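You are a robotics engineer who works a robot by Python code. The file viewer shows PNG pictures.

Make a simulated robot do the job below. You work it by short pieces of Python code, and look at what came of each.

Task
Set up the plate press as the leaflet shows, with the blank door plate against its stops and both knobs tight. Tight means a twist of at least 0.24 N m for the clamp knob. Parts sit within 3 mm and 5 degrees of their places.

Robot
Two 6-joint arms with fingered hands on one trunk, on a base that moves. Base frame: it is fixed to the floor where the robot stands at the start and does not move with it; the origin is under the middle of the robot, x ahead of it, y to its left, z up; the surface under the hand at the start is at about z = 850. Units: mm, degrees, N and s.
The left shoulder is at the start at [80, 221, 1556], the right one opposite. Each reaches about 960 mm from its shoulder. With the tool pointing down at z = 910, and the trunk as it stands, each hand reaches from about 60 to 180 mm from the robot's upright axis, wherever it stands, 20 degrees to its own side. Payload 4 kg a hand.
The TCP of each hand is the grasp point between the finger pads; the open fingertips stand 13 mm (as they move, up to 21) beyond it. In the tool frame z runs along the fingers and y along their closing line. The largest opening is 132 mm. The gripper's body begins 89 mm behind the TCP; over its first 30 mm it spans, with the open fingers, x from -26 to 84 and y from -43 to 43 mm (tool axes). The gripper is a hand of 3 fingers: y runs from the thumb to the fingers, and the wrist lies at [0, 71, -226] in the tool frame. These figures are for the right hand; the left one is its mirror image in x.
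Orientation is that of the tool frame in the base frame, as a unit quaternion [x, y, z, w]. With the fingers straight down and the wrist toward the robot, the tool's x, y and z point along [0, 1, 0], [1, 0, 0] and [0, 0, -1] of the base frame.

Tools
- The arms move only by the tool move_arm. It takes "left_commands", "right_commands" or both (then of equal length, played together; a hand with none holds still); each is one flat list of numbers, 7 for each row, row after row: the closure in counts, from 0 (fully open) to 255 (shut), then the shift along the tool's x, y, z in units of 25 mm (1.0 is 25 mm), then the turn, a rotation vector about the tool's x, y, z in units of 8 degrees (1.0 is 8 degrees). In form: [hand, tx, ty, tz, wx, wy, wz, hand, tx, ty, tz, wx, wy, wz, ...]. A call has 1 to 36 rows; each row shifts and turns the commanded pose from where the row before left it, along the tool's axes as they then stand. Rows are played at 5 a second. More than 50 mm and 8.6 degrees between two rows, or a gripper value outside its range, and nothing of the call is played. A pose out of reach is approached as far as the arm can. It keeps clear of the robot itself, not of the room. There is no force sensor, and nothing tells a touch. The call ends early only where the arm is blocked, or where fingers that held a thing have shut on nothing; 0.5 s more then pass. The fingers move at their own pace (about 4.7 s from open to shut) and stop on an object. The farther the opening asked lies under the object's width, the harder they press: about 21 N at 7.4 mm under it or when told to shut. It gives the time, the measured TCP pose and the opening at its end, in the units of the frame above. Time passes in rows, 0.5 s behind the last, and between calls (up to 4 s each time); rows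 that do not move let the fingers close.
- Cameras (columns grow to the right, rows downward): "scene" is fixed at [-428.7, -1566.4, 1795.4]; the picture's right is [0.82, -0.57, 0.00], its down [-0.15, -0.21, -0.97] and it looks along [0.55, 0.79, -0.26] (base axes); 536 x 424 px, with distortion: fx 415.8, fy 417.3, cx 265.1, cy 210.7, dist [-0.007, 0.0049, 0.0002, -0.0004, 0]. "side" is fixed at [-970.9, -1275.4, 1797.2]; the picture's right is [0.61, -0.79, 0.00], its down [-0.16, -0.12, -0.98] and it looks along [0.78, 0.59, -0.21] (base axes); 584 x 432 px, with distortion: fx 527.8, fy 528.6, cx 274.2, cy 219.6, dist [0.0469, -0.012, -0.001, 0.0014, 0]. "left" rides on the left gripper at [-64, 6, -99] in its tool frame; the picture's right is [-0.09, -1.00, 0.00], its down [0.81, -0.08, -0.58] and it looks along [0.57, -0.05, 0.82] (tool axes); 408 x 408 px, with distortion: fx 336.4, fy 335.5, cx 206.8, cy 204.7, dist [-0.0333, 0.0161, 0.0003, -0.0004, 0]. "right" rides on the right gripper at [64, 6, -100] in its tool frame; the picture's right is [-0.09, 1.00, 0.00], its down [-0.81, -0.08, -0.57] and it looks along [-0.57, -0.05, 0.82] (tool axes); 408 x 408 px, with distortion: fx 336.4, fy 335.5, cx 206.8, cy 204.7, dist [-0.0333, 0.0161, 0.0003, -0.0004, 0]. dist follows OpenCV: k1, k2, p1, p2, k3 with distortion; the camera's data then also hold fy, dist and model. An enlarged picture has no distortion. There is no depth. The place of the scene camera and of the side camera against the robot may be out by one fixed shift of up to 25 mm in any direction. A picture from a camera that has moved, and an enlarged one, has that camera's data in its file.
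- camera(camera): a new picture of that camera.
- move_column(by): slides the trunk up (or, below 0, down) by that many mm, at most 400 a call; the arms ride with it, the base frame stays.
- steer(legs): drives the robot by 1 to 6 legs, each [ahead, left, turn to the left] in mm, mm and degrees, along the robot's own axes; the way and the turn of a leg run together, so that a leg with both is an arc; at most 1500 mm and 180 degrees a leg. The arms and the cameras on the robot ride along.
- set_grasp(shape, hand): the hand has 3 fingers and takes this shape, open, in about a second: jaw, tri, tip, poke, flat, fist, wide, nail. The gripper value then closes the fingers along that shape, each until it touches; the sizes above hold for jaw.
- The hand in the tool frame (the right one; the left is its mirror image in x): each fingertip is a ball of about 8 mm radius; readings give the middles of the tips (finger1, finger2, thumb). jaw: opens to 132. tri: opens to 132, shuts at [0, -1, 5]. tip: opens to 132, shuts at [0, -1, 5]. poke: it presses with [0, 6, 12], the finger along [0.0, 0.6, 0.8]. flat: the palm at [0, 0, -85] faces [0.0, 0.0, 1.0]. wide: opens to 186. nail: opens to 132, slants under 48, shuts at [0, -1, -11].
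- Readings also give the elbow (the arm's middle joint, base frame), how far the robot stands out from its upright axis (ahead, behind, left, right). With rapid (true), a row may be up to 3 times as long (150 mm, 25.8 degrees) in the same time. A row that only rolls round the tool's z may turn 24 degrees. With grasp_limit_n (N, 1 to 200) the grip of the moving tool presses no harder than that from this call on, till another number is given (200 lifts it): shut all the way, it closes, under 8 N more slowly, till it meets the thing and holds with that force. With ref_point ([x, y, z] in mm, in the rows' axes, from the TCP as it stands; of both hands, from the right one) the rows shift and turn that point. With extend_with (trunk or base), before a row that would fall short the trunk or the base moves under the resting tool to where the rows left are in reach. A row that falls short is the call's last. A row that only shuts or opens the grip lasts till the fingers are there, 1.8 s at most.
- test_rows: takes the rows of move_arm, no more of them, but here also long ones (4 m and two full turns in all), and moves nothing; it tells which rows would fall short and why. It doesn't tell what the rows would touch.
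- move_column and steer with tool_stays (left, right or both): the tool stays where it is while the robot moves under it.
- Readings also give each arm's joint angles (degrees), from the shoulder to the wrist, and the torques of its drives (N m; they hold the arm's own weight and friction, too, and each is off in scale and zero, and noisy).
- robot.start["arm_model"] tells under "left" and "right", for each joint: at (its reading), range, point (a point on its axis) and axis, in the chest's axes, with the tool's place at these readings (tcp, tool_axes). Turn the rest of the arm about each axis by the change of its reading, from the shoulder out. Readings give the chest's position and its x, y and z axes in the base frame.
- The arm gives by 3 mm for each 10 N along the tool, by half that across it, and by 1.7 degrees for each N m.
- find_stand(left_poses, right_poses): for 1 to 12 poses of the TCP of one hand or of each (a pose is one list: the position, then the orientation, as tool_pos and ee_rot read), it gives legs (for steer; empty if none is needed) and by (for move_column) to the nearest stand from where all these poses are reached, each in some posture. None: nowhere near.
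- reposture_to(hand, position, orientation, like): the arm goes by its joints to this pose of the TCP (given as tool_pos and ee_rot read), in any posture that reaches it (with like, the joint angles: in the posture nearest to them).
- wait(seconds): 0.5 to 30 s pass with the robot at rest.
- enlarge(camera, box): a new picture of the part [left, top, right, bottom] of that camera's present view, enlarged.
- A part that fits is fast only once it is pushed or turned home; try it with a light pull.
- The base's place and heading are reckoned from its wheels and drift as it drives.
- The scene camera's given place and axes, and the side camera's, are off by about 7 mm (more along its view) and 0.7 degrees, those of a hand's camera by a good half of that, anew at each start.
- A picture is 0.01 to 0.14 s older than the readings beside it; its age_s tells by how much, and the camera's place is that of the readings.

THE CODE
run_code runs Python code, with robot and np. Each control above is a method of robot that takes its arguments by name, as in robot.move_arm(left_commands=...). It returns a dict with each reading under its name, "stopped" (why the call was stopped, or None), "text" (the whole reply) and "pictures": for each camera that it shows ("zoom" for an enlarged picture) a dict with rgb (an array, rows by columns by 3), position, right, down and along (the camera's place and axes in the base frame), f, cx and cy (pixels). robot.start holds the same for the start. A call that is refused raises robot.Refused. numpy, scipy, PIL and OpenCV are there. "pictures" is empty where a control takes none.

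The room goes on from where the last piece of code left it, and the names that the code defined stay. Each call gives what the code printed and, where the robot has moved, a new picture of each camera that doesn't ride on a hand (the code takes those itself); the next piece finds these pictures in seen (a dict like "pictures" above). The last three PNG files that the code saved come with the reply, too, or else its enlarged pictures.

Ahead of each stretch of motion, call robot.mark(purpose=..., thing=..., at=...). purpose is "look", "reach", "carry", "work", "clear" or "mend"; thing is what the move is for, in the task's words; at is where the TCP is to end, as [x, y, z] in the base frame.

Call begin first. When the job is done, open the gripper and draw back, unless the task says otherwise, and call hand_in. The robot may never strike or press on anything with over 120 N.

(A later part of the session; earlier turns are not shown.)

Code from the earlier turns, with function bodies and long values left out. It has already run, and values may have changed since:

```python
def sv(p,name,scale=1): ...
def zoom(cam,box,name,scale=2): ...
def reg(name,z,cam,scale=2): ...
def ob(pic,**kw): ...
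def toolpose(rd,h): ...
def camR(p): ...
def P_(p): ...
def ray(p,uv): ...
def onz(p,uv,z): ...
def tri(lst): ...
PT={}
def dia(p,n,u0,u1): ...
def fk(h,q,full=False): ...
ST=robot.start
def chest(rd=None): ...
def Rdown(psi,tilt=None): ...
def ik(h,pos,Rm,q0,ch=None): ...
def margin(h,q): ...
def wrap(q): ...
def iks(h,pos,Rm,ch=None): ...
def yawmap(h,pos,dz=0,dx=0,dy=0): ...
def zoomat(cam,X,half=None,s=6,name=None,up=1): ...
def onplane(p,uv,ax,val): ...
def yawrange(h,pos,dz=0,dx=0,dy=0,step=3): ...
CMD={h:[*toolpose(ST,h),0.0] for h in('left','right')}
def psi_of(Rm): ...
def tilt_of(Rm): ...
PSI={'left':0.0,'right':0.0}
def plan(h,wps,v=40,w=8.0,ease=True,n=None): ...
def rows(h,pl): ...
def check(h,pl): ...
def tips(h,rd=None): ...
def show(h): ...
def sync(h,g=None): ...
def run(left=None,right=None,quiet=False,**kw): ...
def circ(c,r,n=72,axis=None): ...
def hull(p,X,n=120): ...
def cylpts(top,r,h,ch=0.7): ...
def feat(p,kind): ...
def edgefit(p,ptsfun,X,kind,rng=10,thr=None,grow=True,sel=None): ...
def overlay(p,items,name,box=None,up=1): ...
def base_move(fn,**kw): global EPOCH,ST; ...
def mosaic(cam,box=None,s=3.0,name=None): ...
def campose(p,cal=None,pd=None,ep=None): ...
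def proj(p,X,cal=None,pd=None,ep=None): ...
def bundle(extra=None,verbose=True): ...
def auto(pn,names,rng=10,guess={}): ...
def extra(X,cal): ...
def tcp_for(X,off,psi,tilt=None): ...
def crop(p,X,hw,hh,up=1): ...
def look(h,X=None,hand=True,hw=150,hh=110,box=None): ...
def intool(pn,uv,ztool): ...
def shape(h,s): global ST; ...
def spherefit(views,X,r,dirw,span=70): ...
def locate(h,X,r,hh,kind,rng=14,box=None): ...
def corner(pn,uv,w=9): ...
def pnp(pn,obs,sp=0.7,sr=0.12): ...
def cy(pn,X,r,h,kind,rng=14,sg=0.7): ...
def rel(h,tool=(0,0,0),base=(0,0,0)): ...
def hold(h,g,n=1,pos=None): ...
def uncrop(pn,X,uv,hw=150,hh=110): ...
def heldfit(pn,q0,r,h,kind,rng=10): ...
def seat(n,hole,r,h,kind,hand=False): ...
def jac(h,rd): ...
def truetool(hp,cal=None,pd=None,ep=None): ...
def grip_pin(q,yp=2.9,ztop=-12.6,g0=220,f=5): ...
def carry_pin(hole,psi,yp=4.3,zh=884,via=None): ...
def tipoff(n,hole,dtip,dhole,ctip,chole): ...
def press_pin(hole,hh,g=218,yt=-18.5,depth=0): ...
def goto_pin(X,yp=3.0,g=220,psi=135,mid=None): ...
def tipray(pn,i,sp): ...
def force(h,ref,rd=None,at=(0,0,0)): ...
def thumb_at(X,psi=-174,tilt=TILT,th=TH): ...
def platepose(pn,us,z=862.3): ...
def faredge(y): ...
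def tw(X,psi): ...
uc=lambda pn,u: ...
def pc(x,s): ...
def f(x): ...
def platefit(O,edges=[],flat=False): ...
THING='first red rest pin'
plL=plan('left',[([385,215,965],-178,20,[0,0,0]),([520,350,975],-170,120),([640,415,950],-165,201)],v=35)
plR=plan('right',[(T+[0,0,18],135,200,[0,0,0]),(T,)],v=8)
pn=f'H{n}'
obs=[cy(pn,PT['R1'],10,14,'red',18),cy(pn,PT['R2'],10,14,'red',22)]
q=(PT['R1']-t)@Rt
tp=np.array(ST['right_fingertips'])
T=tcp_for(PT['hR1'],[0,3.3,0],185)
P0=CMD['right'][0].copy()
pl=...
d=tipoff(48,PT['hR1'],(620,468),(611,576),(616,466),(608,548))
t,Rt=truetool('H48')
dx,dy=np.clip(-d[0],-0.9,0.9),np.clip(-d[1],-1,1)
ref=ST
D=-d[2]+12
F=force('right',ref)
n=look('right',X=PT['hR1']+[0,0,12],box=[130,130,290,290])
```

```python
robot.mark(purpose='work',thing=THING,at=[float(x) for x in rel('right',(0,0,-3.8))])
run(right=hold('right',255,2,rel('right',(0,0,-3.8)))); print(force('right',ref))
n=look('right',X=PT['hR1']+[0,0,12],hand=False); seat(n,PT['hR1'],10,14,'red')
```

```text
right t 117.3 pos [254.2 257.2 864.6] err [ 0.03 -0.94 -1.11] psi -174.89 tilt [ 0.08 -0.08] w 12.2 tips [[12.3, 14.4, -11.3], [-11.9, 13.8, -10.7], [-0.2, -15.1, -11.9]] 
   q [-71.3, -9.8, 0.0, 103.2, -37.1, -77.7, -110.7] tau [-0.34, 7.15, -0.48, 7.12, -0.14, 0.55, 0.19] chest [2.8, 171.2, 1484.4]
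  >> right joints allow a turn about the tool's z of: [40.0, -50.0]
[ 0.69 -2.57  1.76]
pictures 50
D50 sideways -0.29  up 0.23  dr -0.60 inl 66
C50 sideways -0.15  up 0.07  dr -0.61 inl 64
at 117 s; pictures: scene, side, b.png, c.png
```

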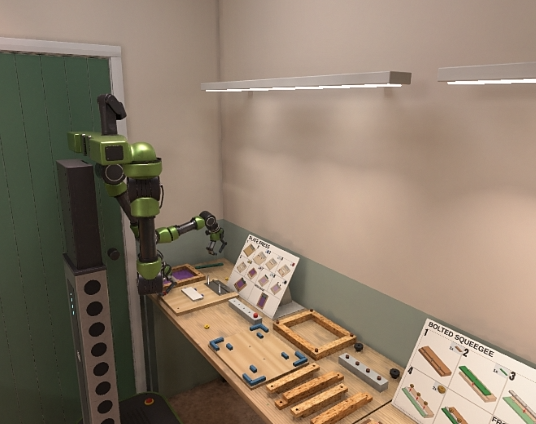

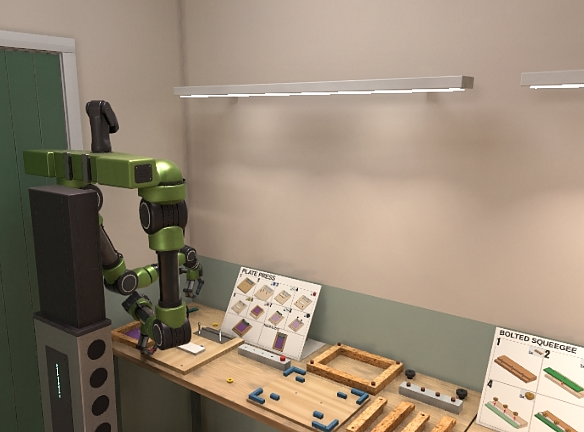

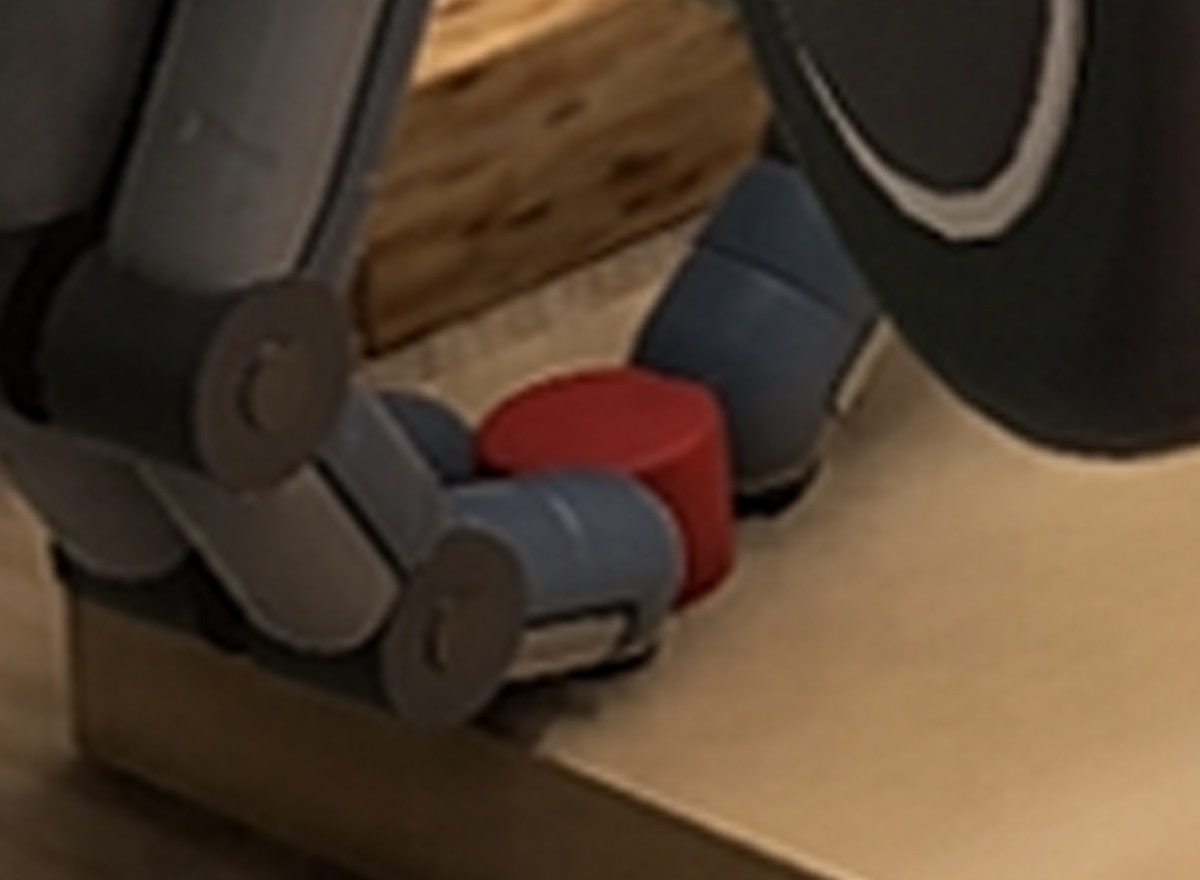

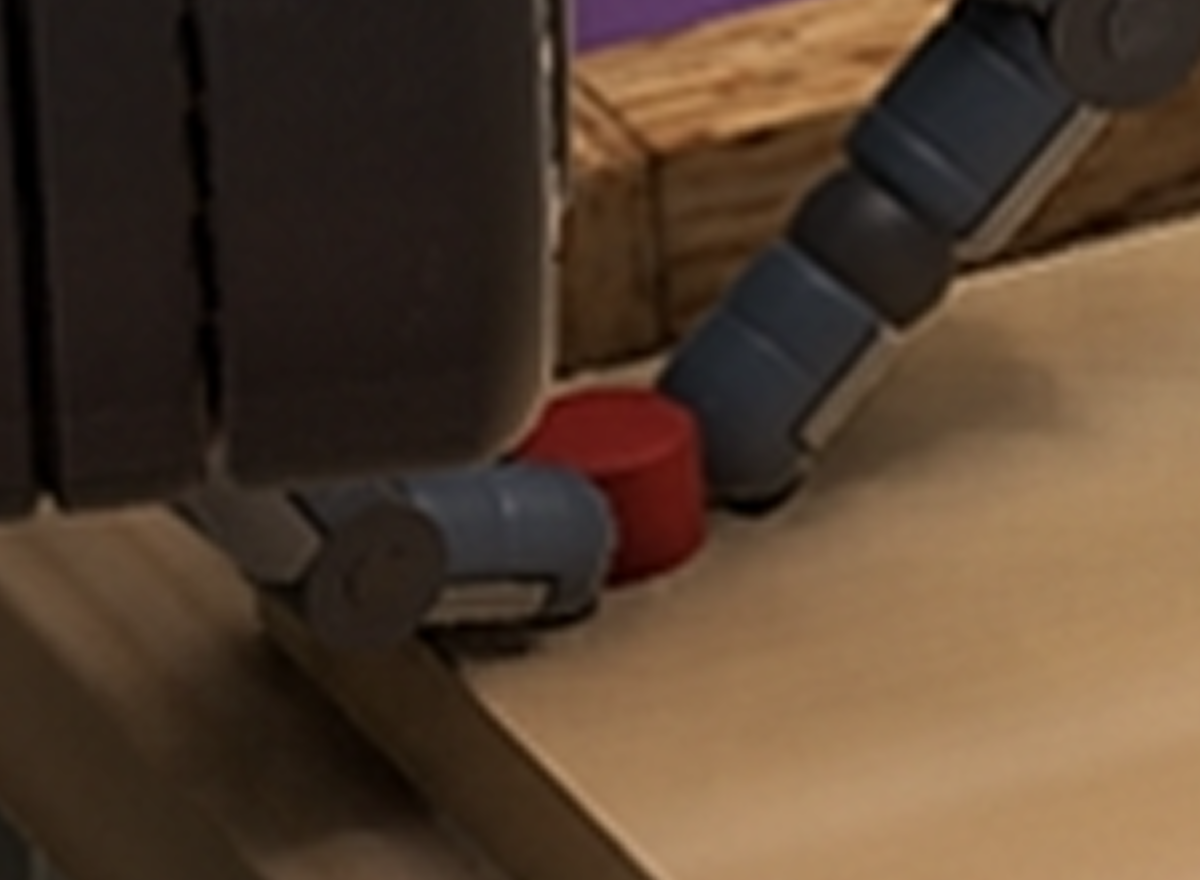

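```python
run(right=hold('right',255,2,rel('right',(0,0,-1.5)))); print(force('right',ref))
n=look('right',X=PT['hR1']+[0,0,12],hand=False); seat(n,PT['hR1'],10,14,'red')
```

```text
right t 117.8 pos [254.2 257.2 864.8] err [ 0.03 -0.94 -2.41] psi -175.06 tilt [0. 0.] w 11.8 tips [[12.3, 14.4, -11.3], [-11.9, 13.8, -10.7], [0.3, -15.0, -11.5]] 
   q [-71.3, -9.8, 0.0, 103.3, -37.1, -77.8, -110.7] tau [-0.72, 7.92, -0.5, 8.12, -0.43, 0.5, 0.18] chest [3.1, 171.5, 1484.4]
  >> right joints allow a turn about the tool's z of: [40.0, -50.0]
[ 0.77 -2.16 -1.49]
pictures 51
D51 sideways -0.27  up 0.24  dr -0.59 inl 64
C51 sideways -0.16  up 0.09  dr -0.67 inl 65
at 118 s; pictures: scene, side, b.png, c.png
```

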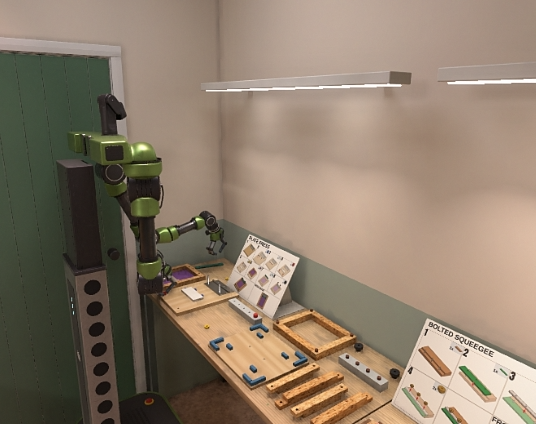

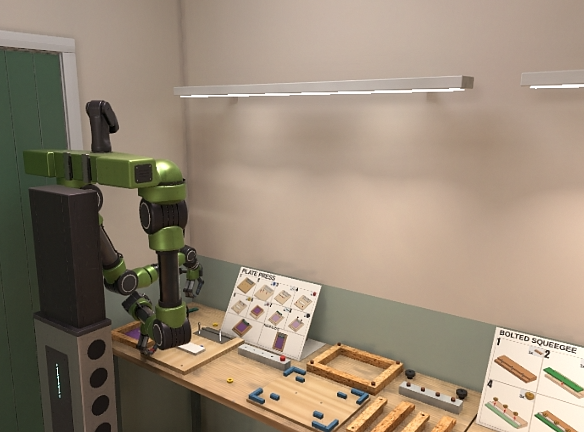

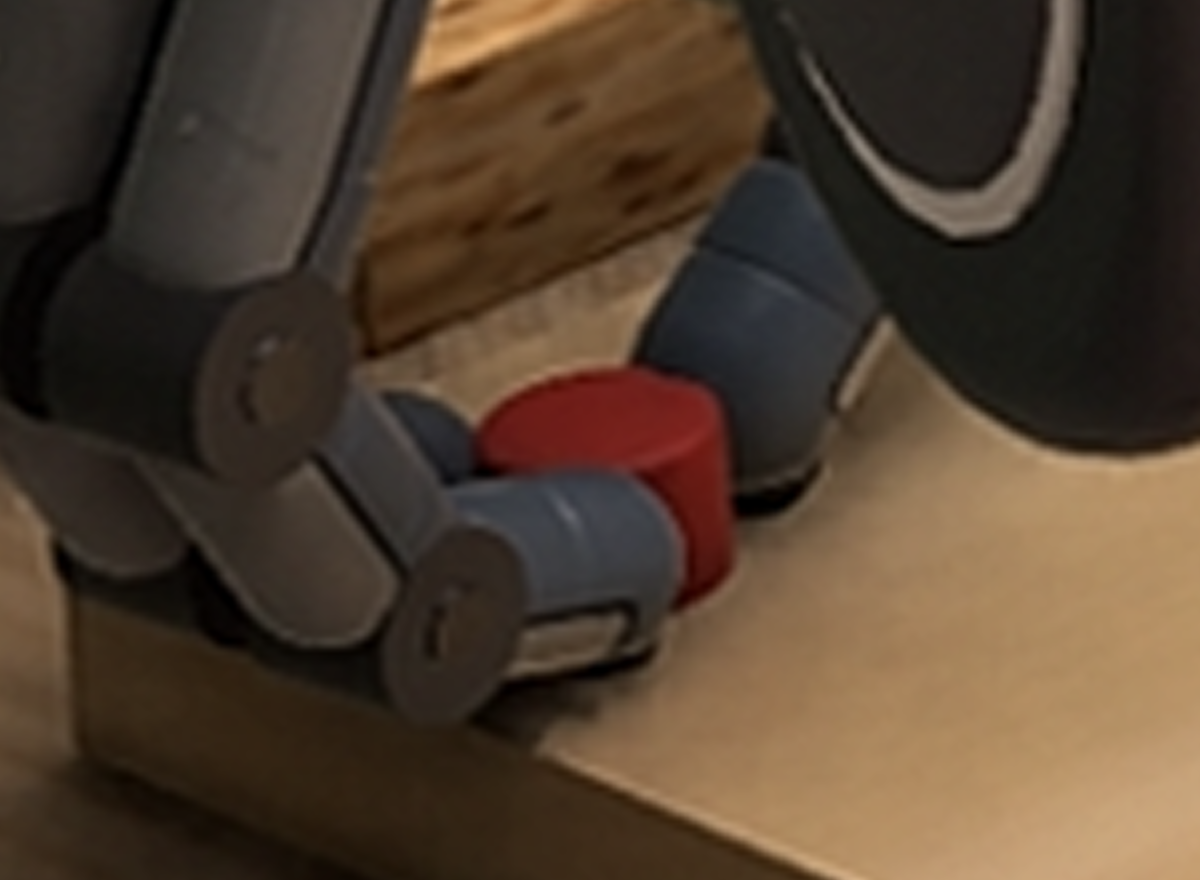

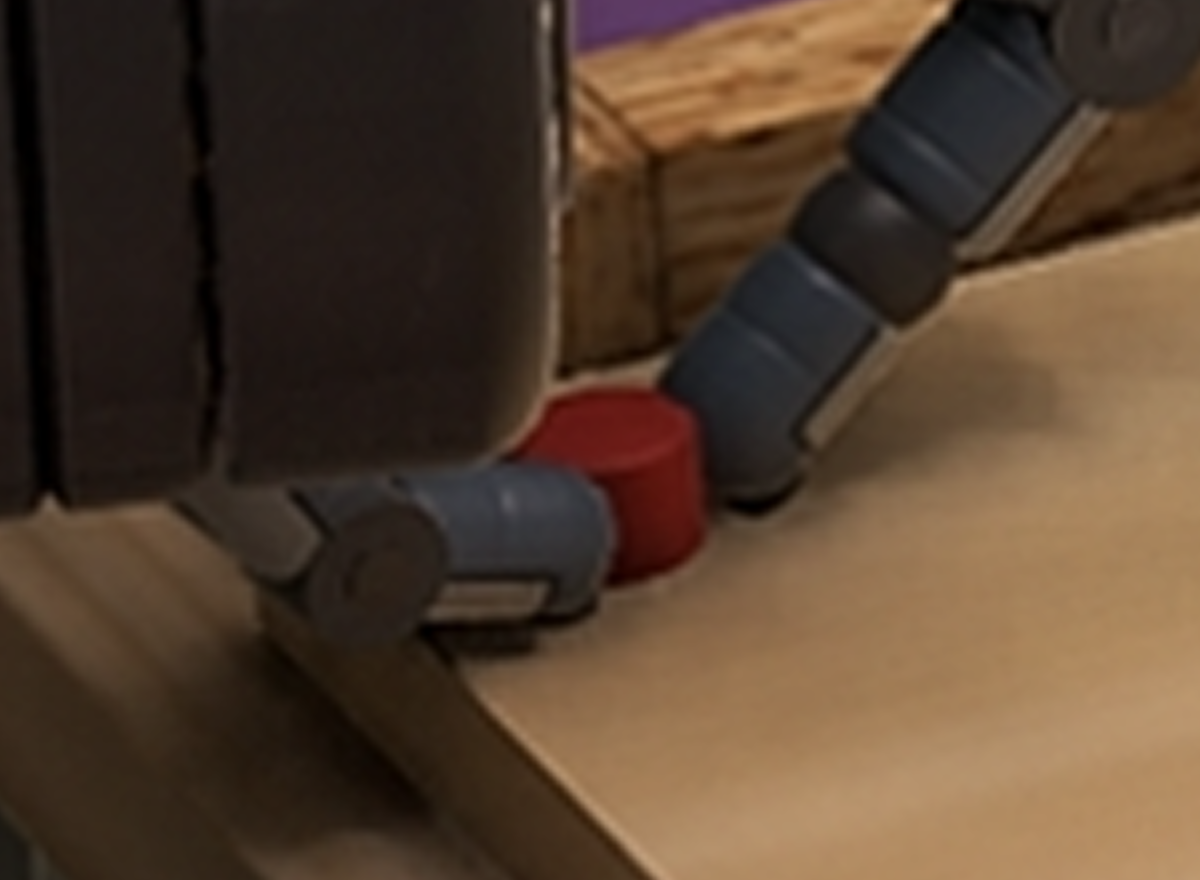

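```python
THING='second red rest pin'
T=tcp_for(PT['R2'],[0,2.8,0],135)+[1.2,0.8,0]; T[2]=882.5; P0=CMD['right'][0].copy()
robot.mark(purpose='reach',thing=THING,at=[float(T[0]),float(T[1]),878])
op=hold('right',200,1,P0-[0,0,1.5]); CMD['right'][2]=200
pl=op+plan('right',[(P0+[0,0,28],185),([330,90,922],168),([440,-130,925],140),(T+[-4,3,28],135),(T,)],v=36)
run(right=pl+pl[-1:])
n=look('right',X=PT['R2'])
pn=f'H{n}'
obs=[cy(pn,PT['R2'],10,14,'red',18)]
t,Rt=pnp(pn,obs,sp=1); q=(PT['R2']-t)@Rt; print(q,proj(pn,PT['hd3']),proj(pn,PT['hd4']))
zoomat('side',PT['hR1'],up=2,name='D900'); zoomat('scene',PT['hR1'],up=2,name='C900'); seat(900,PT['hR1'],10,14,'red')
```

```text
right t 122.4 pos [ 494.2 -202.3  883.7] err [1.05 0.37 1.2 ] psi 134.92 tilt [-0.04  0.11] w 28.3 tips [[12.4, 23.3, -10.0], [-12.6, 22.3, -10.9], [0.3, -23.5, -12.0]] 
   q [16.0, -1.2, 0.0, 97.5, -20.9, -61.5, -146.7] tau [-0.4, 9.41, -0.61, 7.35, -0.46, 0.32, -0.05] chest [2.9, 171.0, 1485.6]
  >> right joints allow a turn about the tool's z of: [90.0, -20.0]
pictures 52
pnp H52 pd [ 1.93 -0.8  -0.01  0.02  0.04 -0.  ] res [ 0.07 -0.04] 
  true tool [ 492.47 -202.2   881.92] minus reading [-1.73  0.1  -1.78] psi 135.00 [-0.05  0.09]
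[  1.28   2.28 -12.4 ] [586.46 293.  ] [370.6  559.15]
D900 sideways -0.12  up 0.01  dr -0.45 inl 121
C900 sideways -0.06  up 0.14  dr -0.32 inl 90
at 122 s; pictures: scene, side, a.png, b.png, c.png
```

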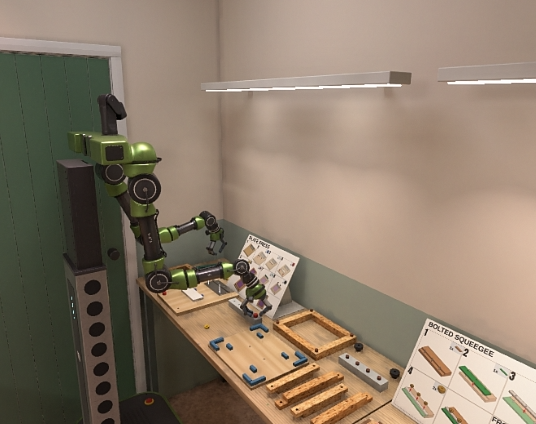

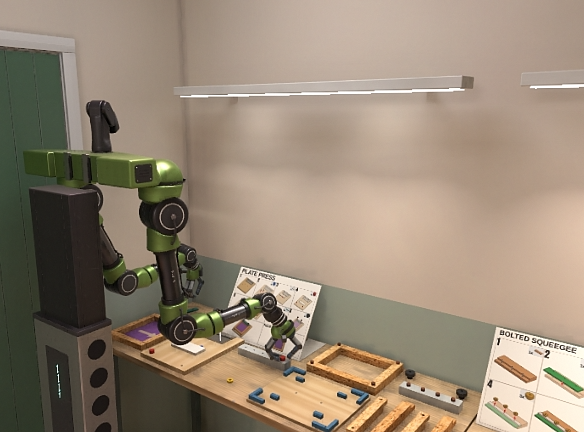

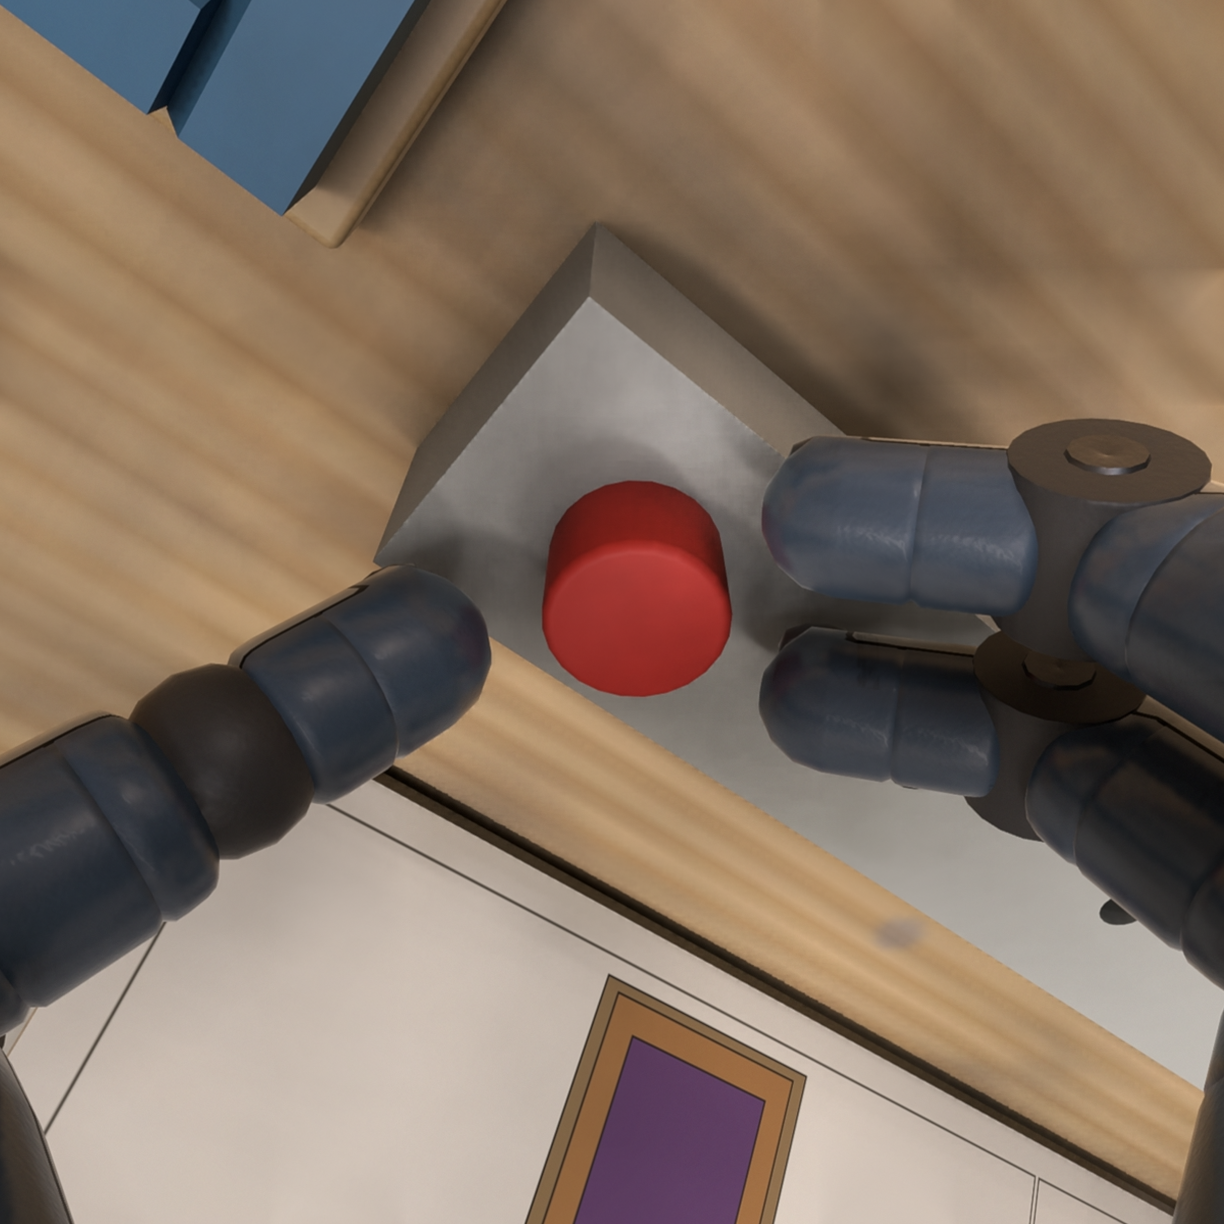

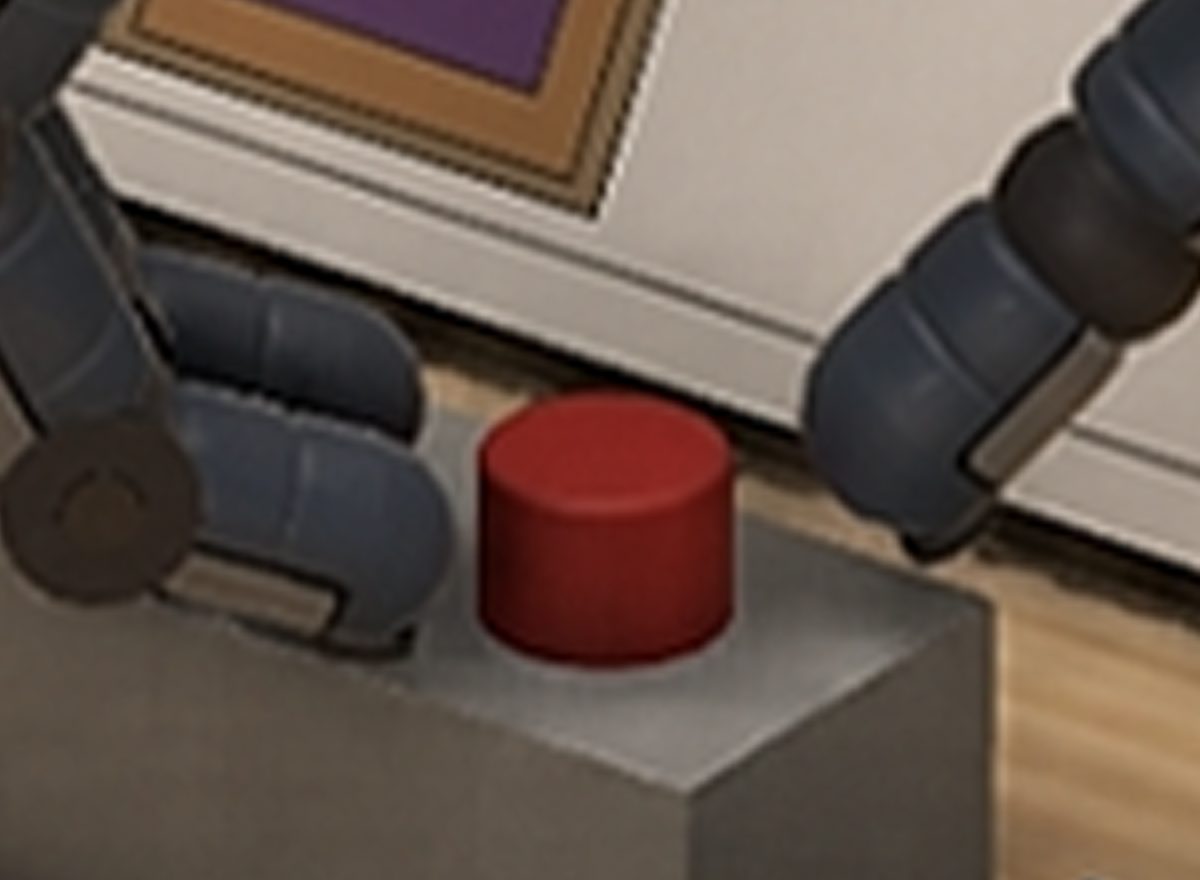

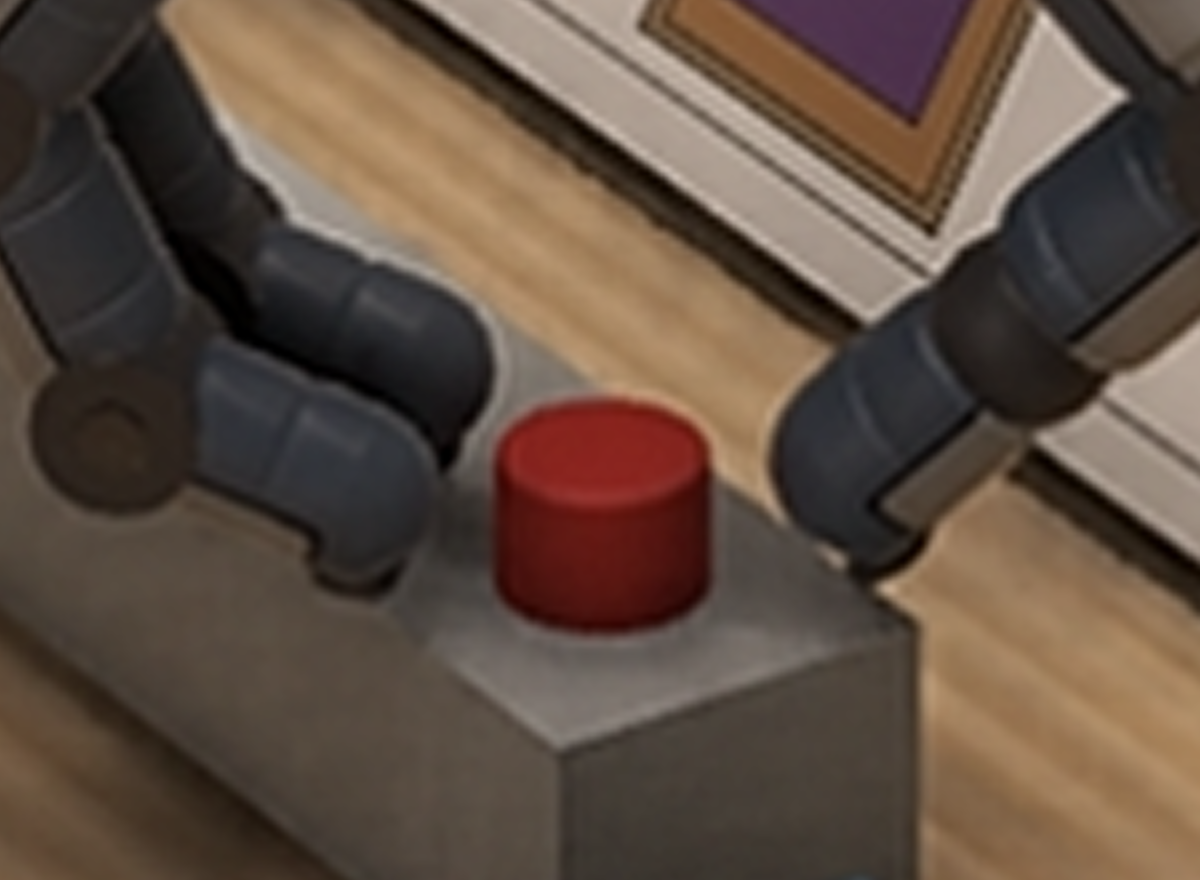

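```python
grip_pin(np.array([0.3,2.2,-11.0]),yp=2.8,ztop=-15.0,g0=200,f=12)
tp=np.array(ST['right_fingertips'])
assert abs(tp[0,1]-tp[1,1])<4 and ST['right_gripper_width']>9
T=tcp_for(PT['hR2'],[0,3.0,0],160)+[0,0.7,0]; T[2]=886; P0=CMD['right'][0].copy()
robot.mark(purpose='carry',thing=THING,at=[float(T[0]),float(T[1]),865])
pl=hold('right',255,1,P0+[0,0,4])+plan('right',[(P0+[0,0,24],135),([400,-90,922],145),(T+[8,-10,24],160),(T,)],v=32)
run(right=pl+pl[-1:]); print(ST['right_elbow'],ST['left_elbow'])
n=look('right',X=PT['hR2']+[0,0,12])
```

```text
step [ 0.3 -0.6  4. ]
right t 124.6 pos [ 493.6 -203.4  877.3] err [ 0.24 -0.1  -1.2 ] psi 134.92 tilt [-0.15  0.06] w 13.0 tips [[12.4, 14.7, -11.1], [-11.5, 13.4, -10.7], [0.0, -14.2, -13.1]] 
   q [16.1, -1.2, 0.0, 96.7, -20.9, -60.8, -146.5] tau [0.3, 11.0, -0.51, 7.68, -0.56, 0.5, -0.08] chest [2.9, 171.2, 1485.6]
  >> right joints allow a turn about the tool's z of: [90.0, -10.0]
[-0.56  0.88 -0.4 ]
right t 128.6 pos [253.2  87.4 888.3] err [-0.15  0.3   2.3 ] psi 159.80 tilt [-0.41 -0.01] w 11.2 tips [[12.4, 13.9, -10.8], [-12.3, 12.5, -11.4], [0.0, -14.2, -12.4]] 
   q [-57.2, -29.3, 0.0, 121.2, -39.4, -83.5, -101.0] tau [0.47, 0.44, -0.51, 7.01, -0.55, -0.01, -0.1] chest [1.5, 170.3, 1484.2]
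  >> right joints allow a turn about the tool's z of: [50.0, -50.0]
[-0.7, -174.9, 1141.1] [232.2, 394.1, 1138.4]
pictures 53
at 129 s; pictures: scene, side, a.png, b.png, c.png
```

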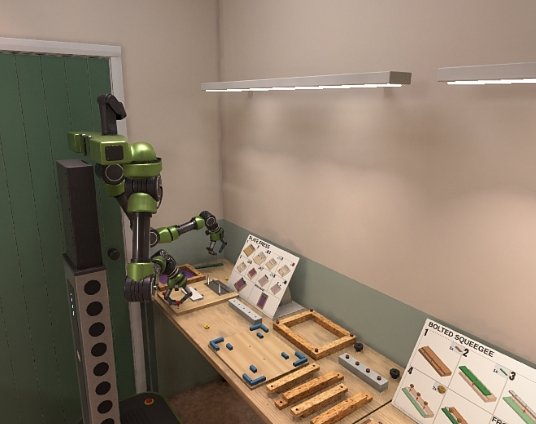

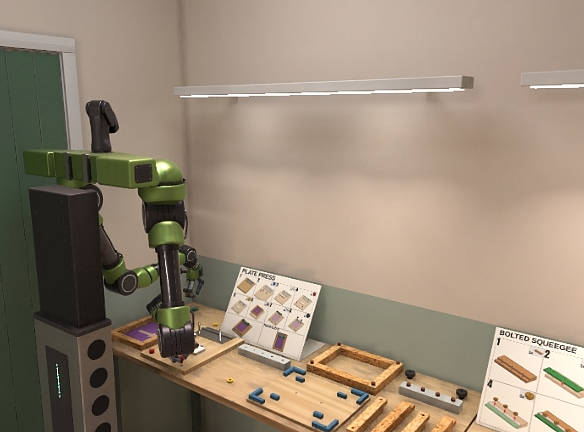

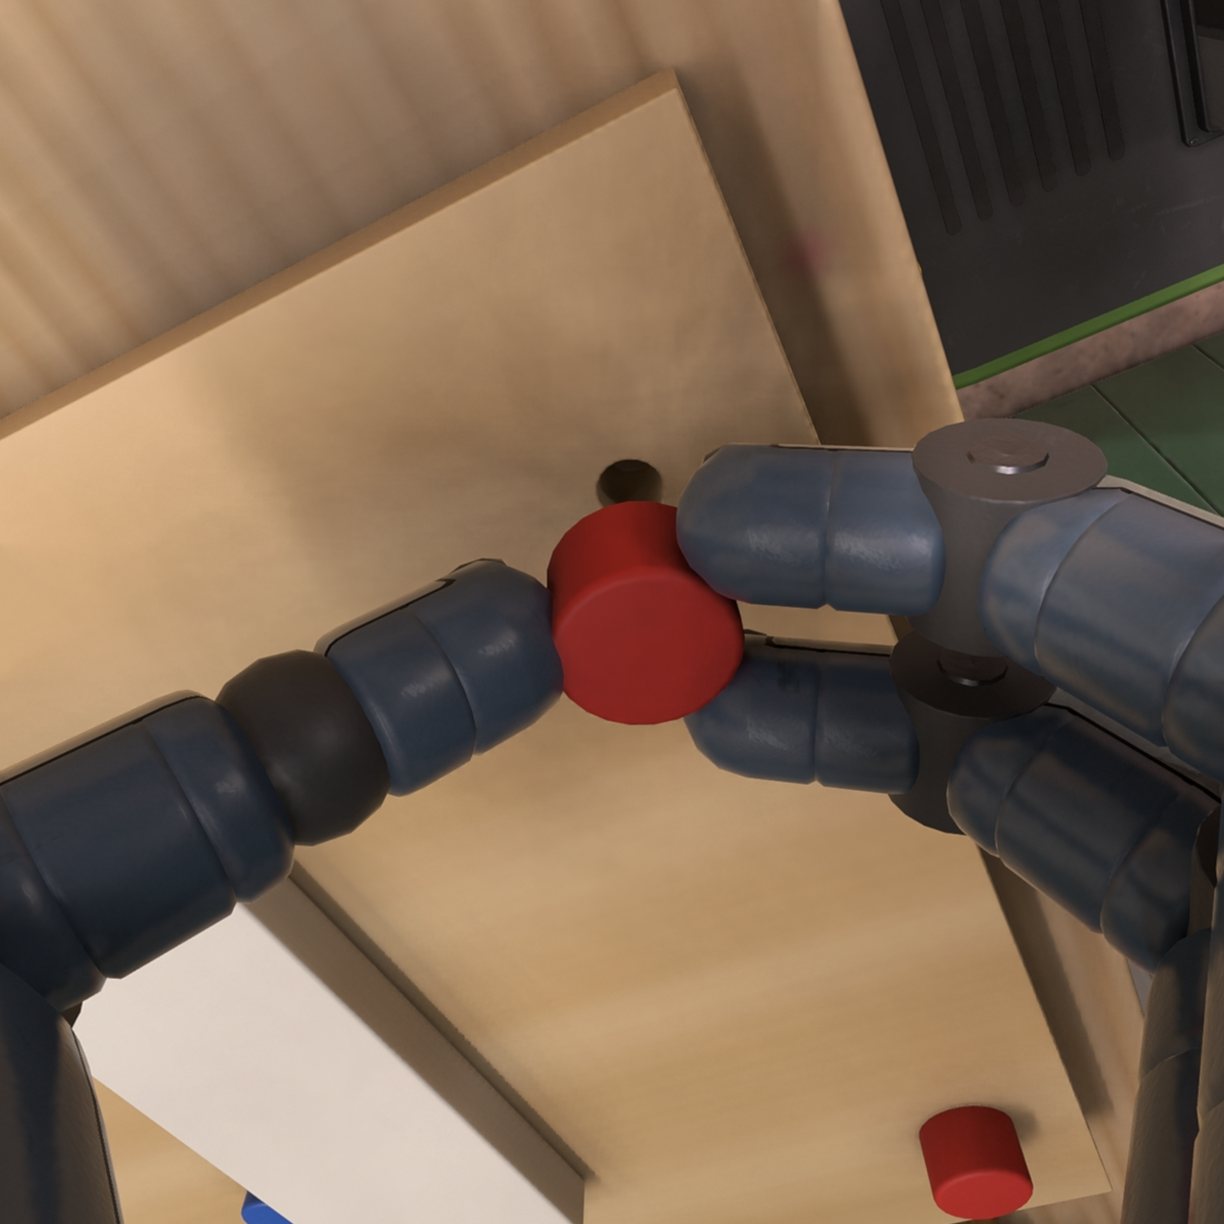

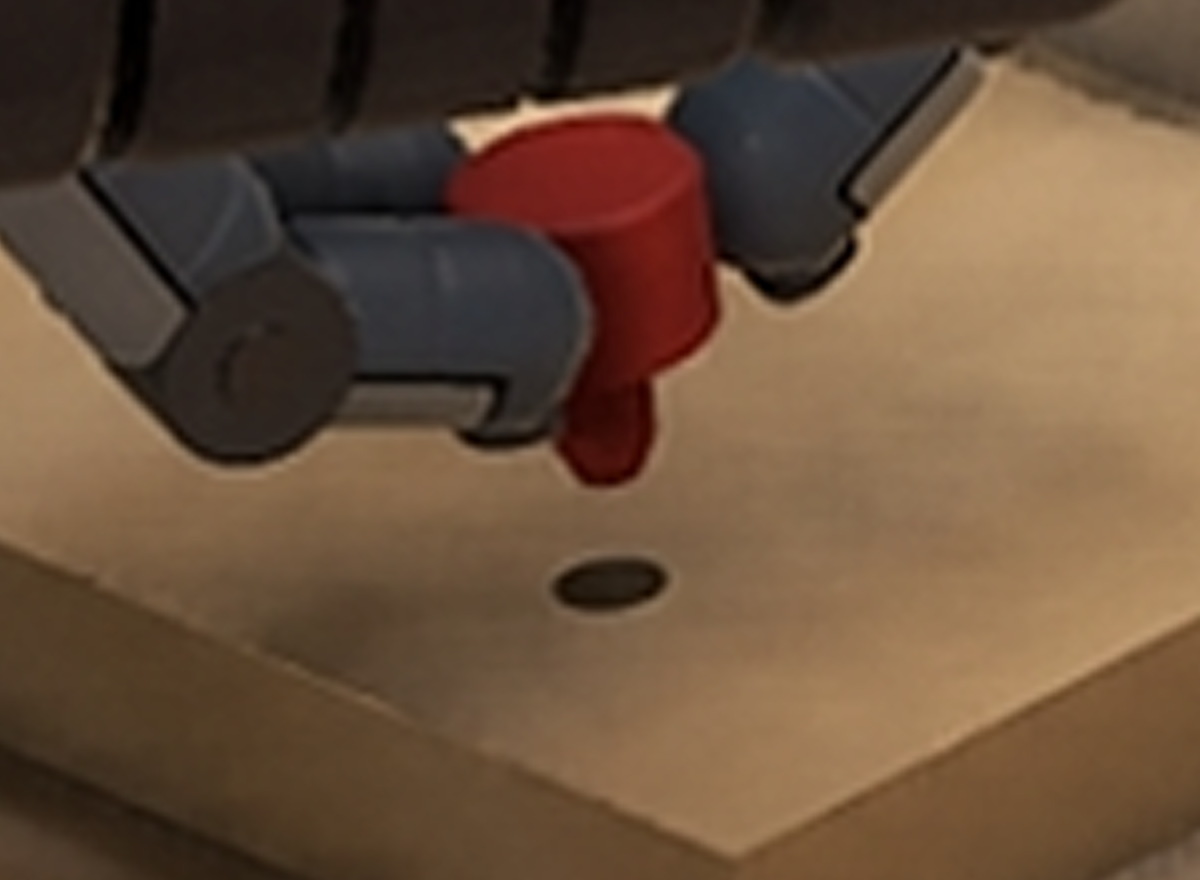

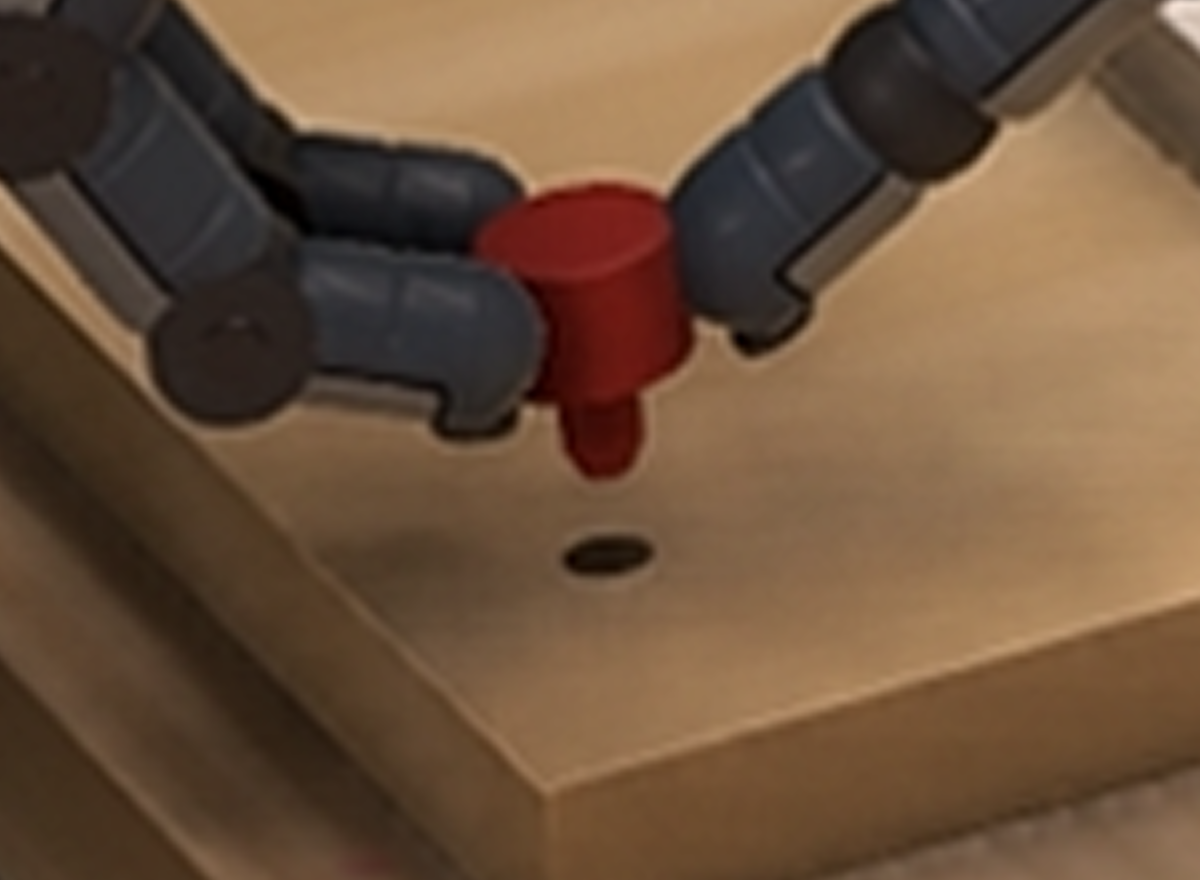

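```python
d=tipoff(53,PT['hR2'],(605,474),(610,584),(605,470),(608,555))
print(d)
print(CMD, PSI)
```

```text
tip - hole, tool axes [-0.41 -0.14 -8.95]
[-0.41 -0.14 -8.95]
{'left': [array([640., 415., 950.]), array([[ 0.26, -0.97,  0.  ],
       [-0.97, -0.26,  0.  ],
       [ 0.  ,  0.  , -1.  ]]), 200.99999999999997], 'right': [array([253.35,  87.1 , 886.  ]), array([[-0.34, -0.94,  0.  ],
       [-0.94,  0.34,  0.  ],
       [ 0.  ,  0.  , -1.  ]]), 255.0]} {'left': np.float64(-165.0), 'right': np.float64(160.0)}
at 129 s; pictures: none, as the robot has not moved
```

```python
ref=ST; D=-d[2]+12; dx,dy=-d[0],-d[1]
robot.mark(purpose='carry',thing='second red pin',at=[float(x) for x in rel('right',(dx,dy,D))])
run(right=sum([hold('right',255,1,rel('right',(dx,dy,z))) for z in(2.5,6,9,12,15,18,D-1,D+1.5,D+4,D+4)],[]))
print('force',force('right',ref))
n=look('right',PT['hR2']+[0,0,12],hw=60,hh=45)
seat(n,PT['hR2'],10,14,'red')
```

```text
right t 130.9 pos [252.7  87.1 866.1] err [-0.38  0.34  5.05] psi 160.05 tilt [-0.09 -0.07] w 12.0 tips [[12.6, 14.0, -10.6], [-12.3, 12.5, -11.4], [-0.5, -13.5, -13.5]] 
   q [-56.8, -29.1, 0.0, 117.4, -39.6, -80.3, -99.0] tau [0.05, -1.91, -0.61, 3.54, 0.57, 0.21, 0.12] chest [1.6, 170.5, 1485.2]
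  >> right joints allow a turn about the tool's z of: [50.0, -50.0]
force [ 0.39 -2.27 11.18]
pictures 54
D54 sideways -0.45  up 0.07  dr -0.60 inl 72
C54 sideways -0.82  up -0.03  dr -0.80 inl 76
at 131 s; pictures: scene, side, a.png, b.png, c.png
```

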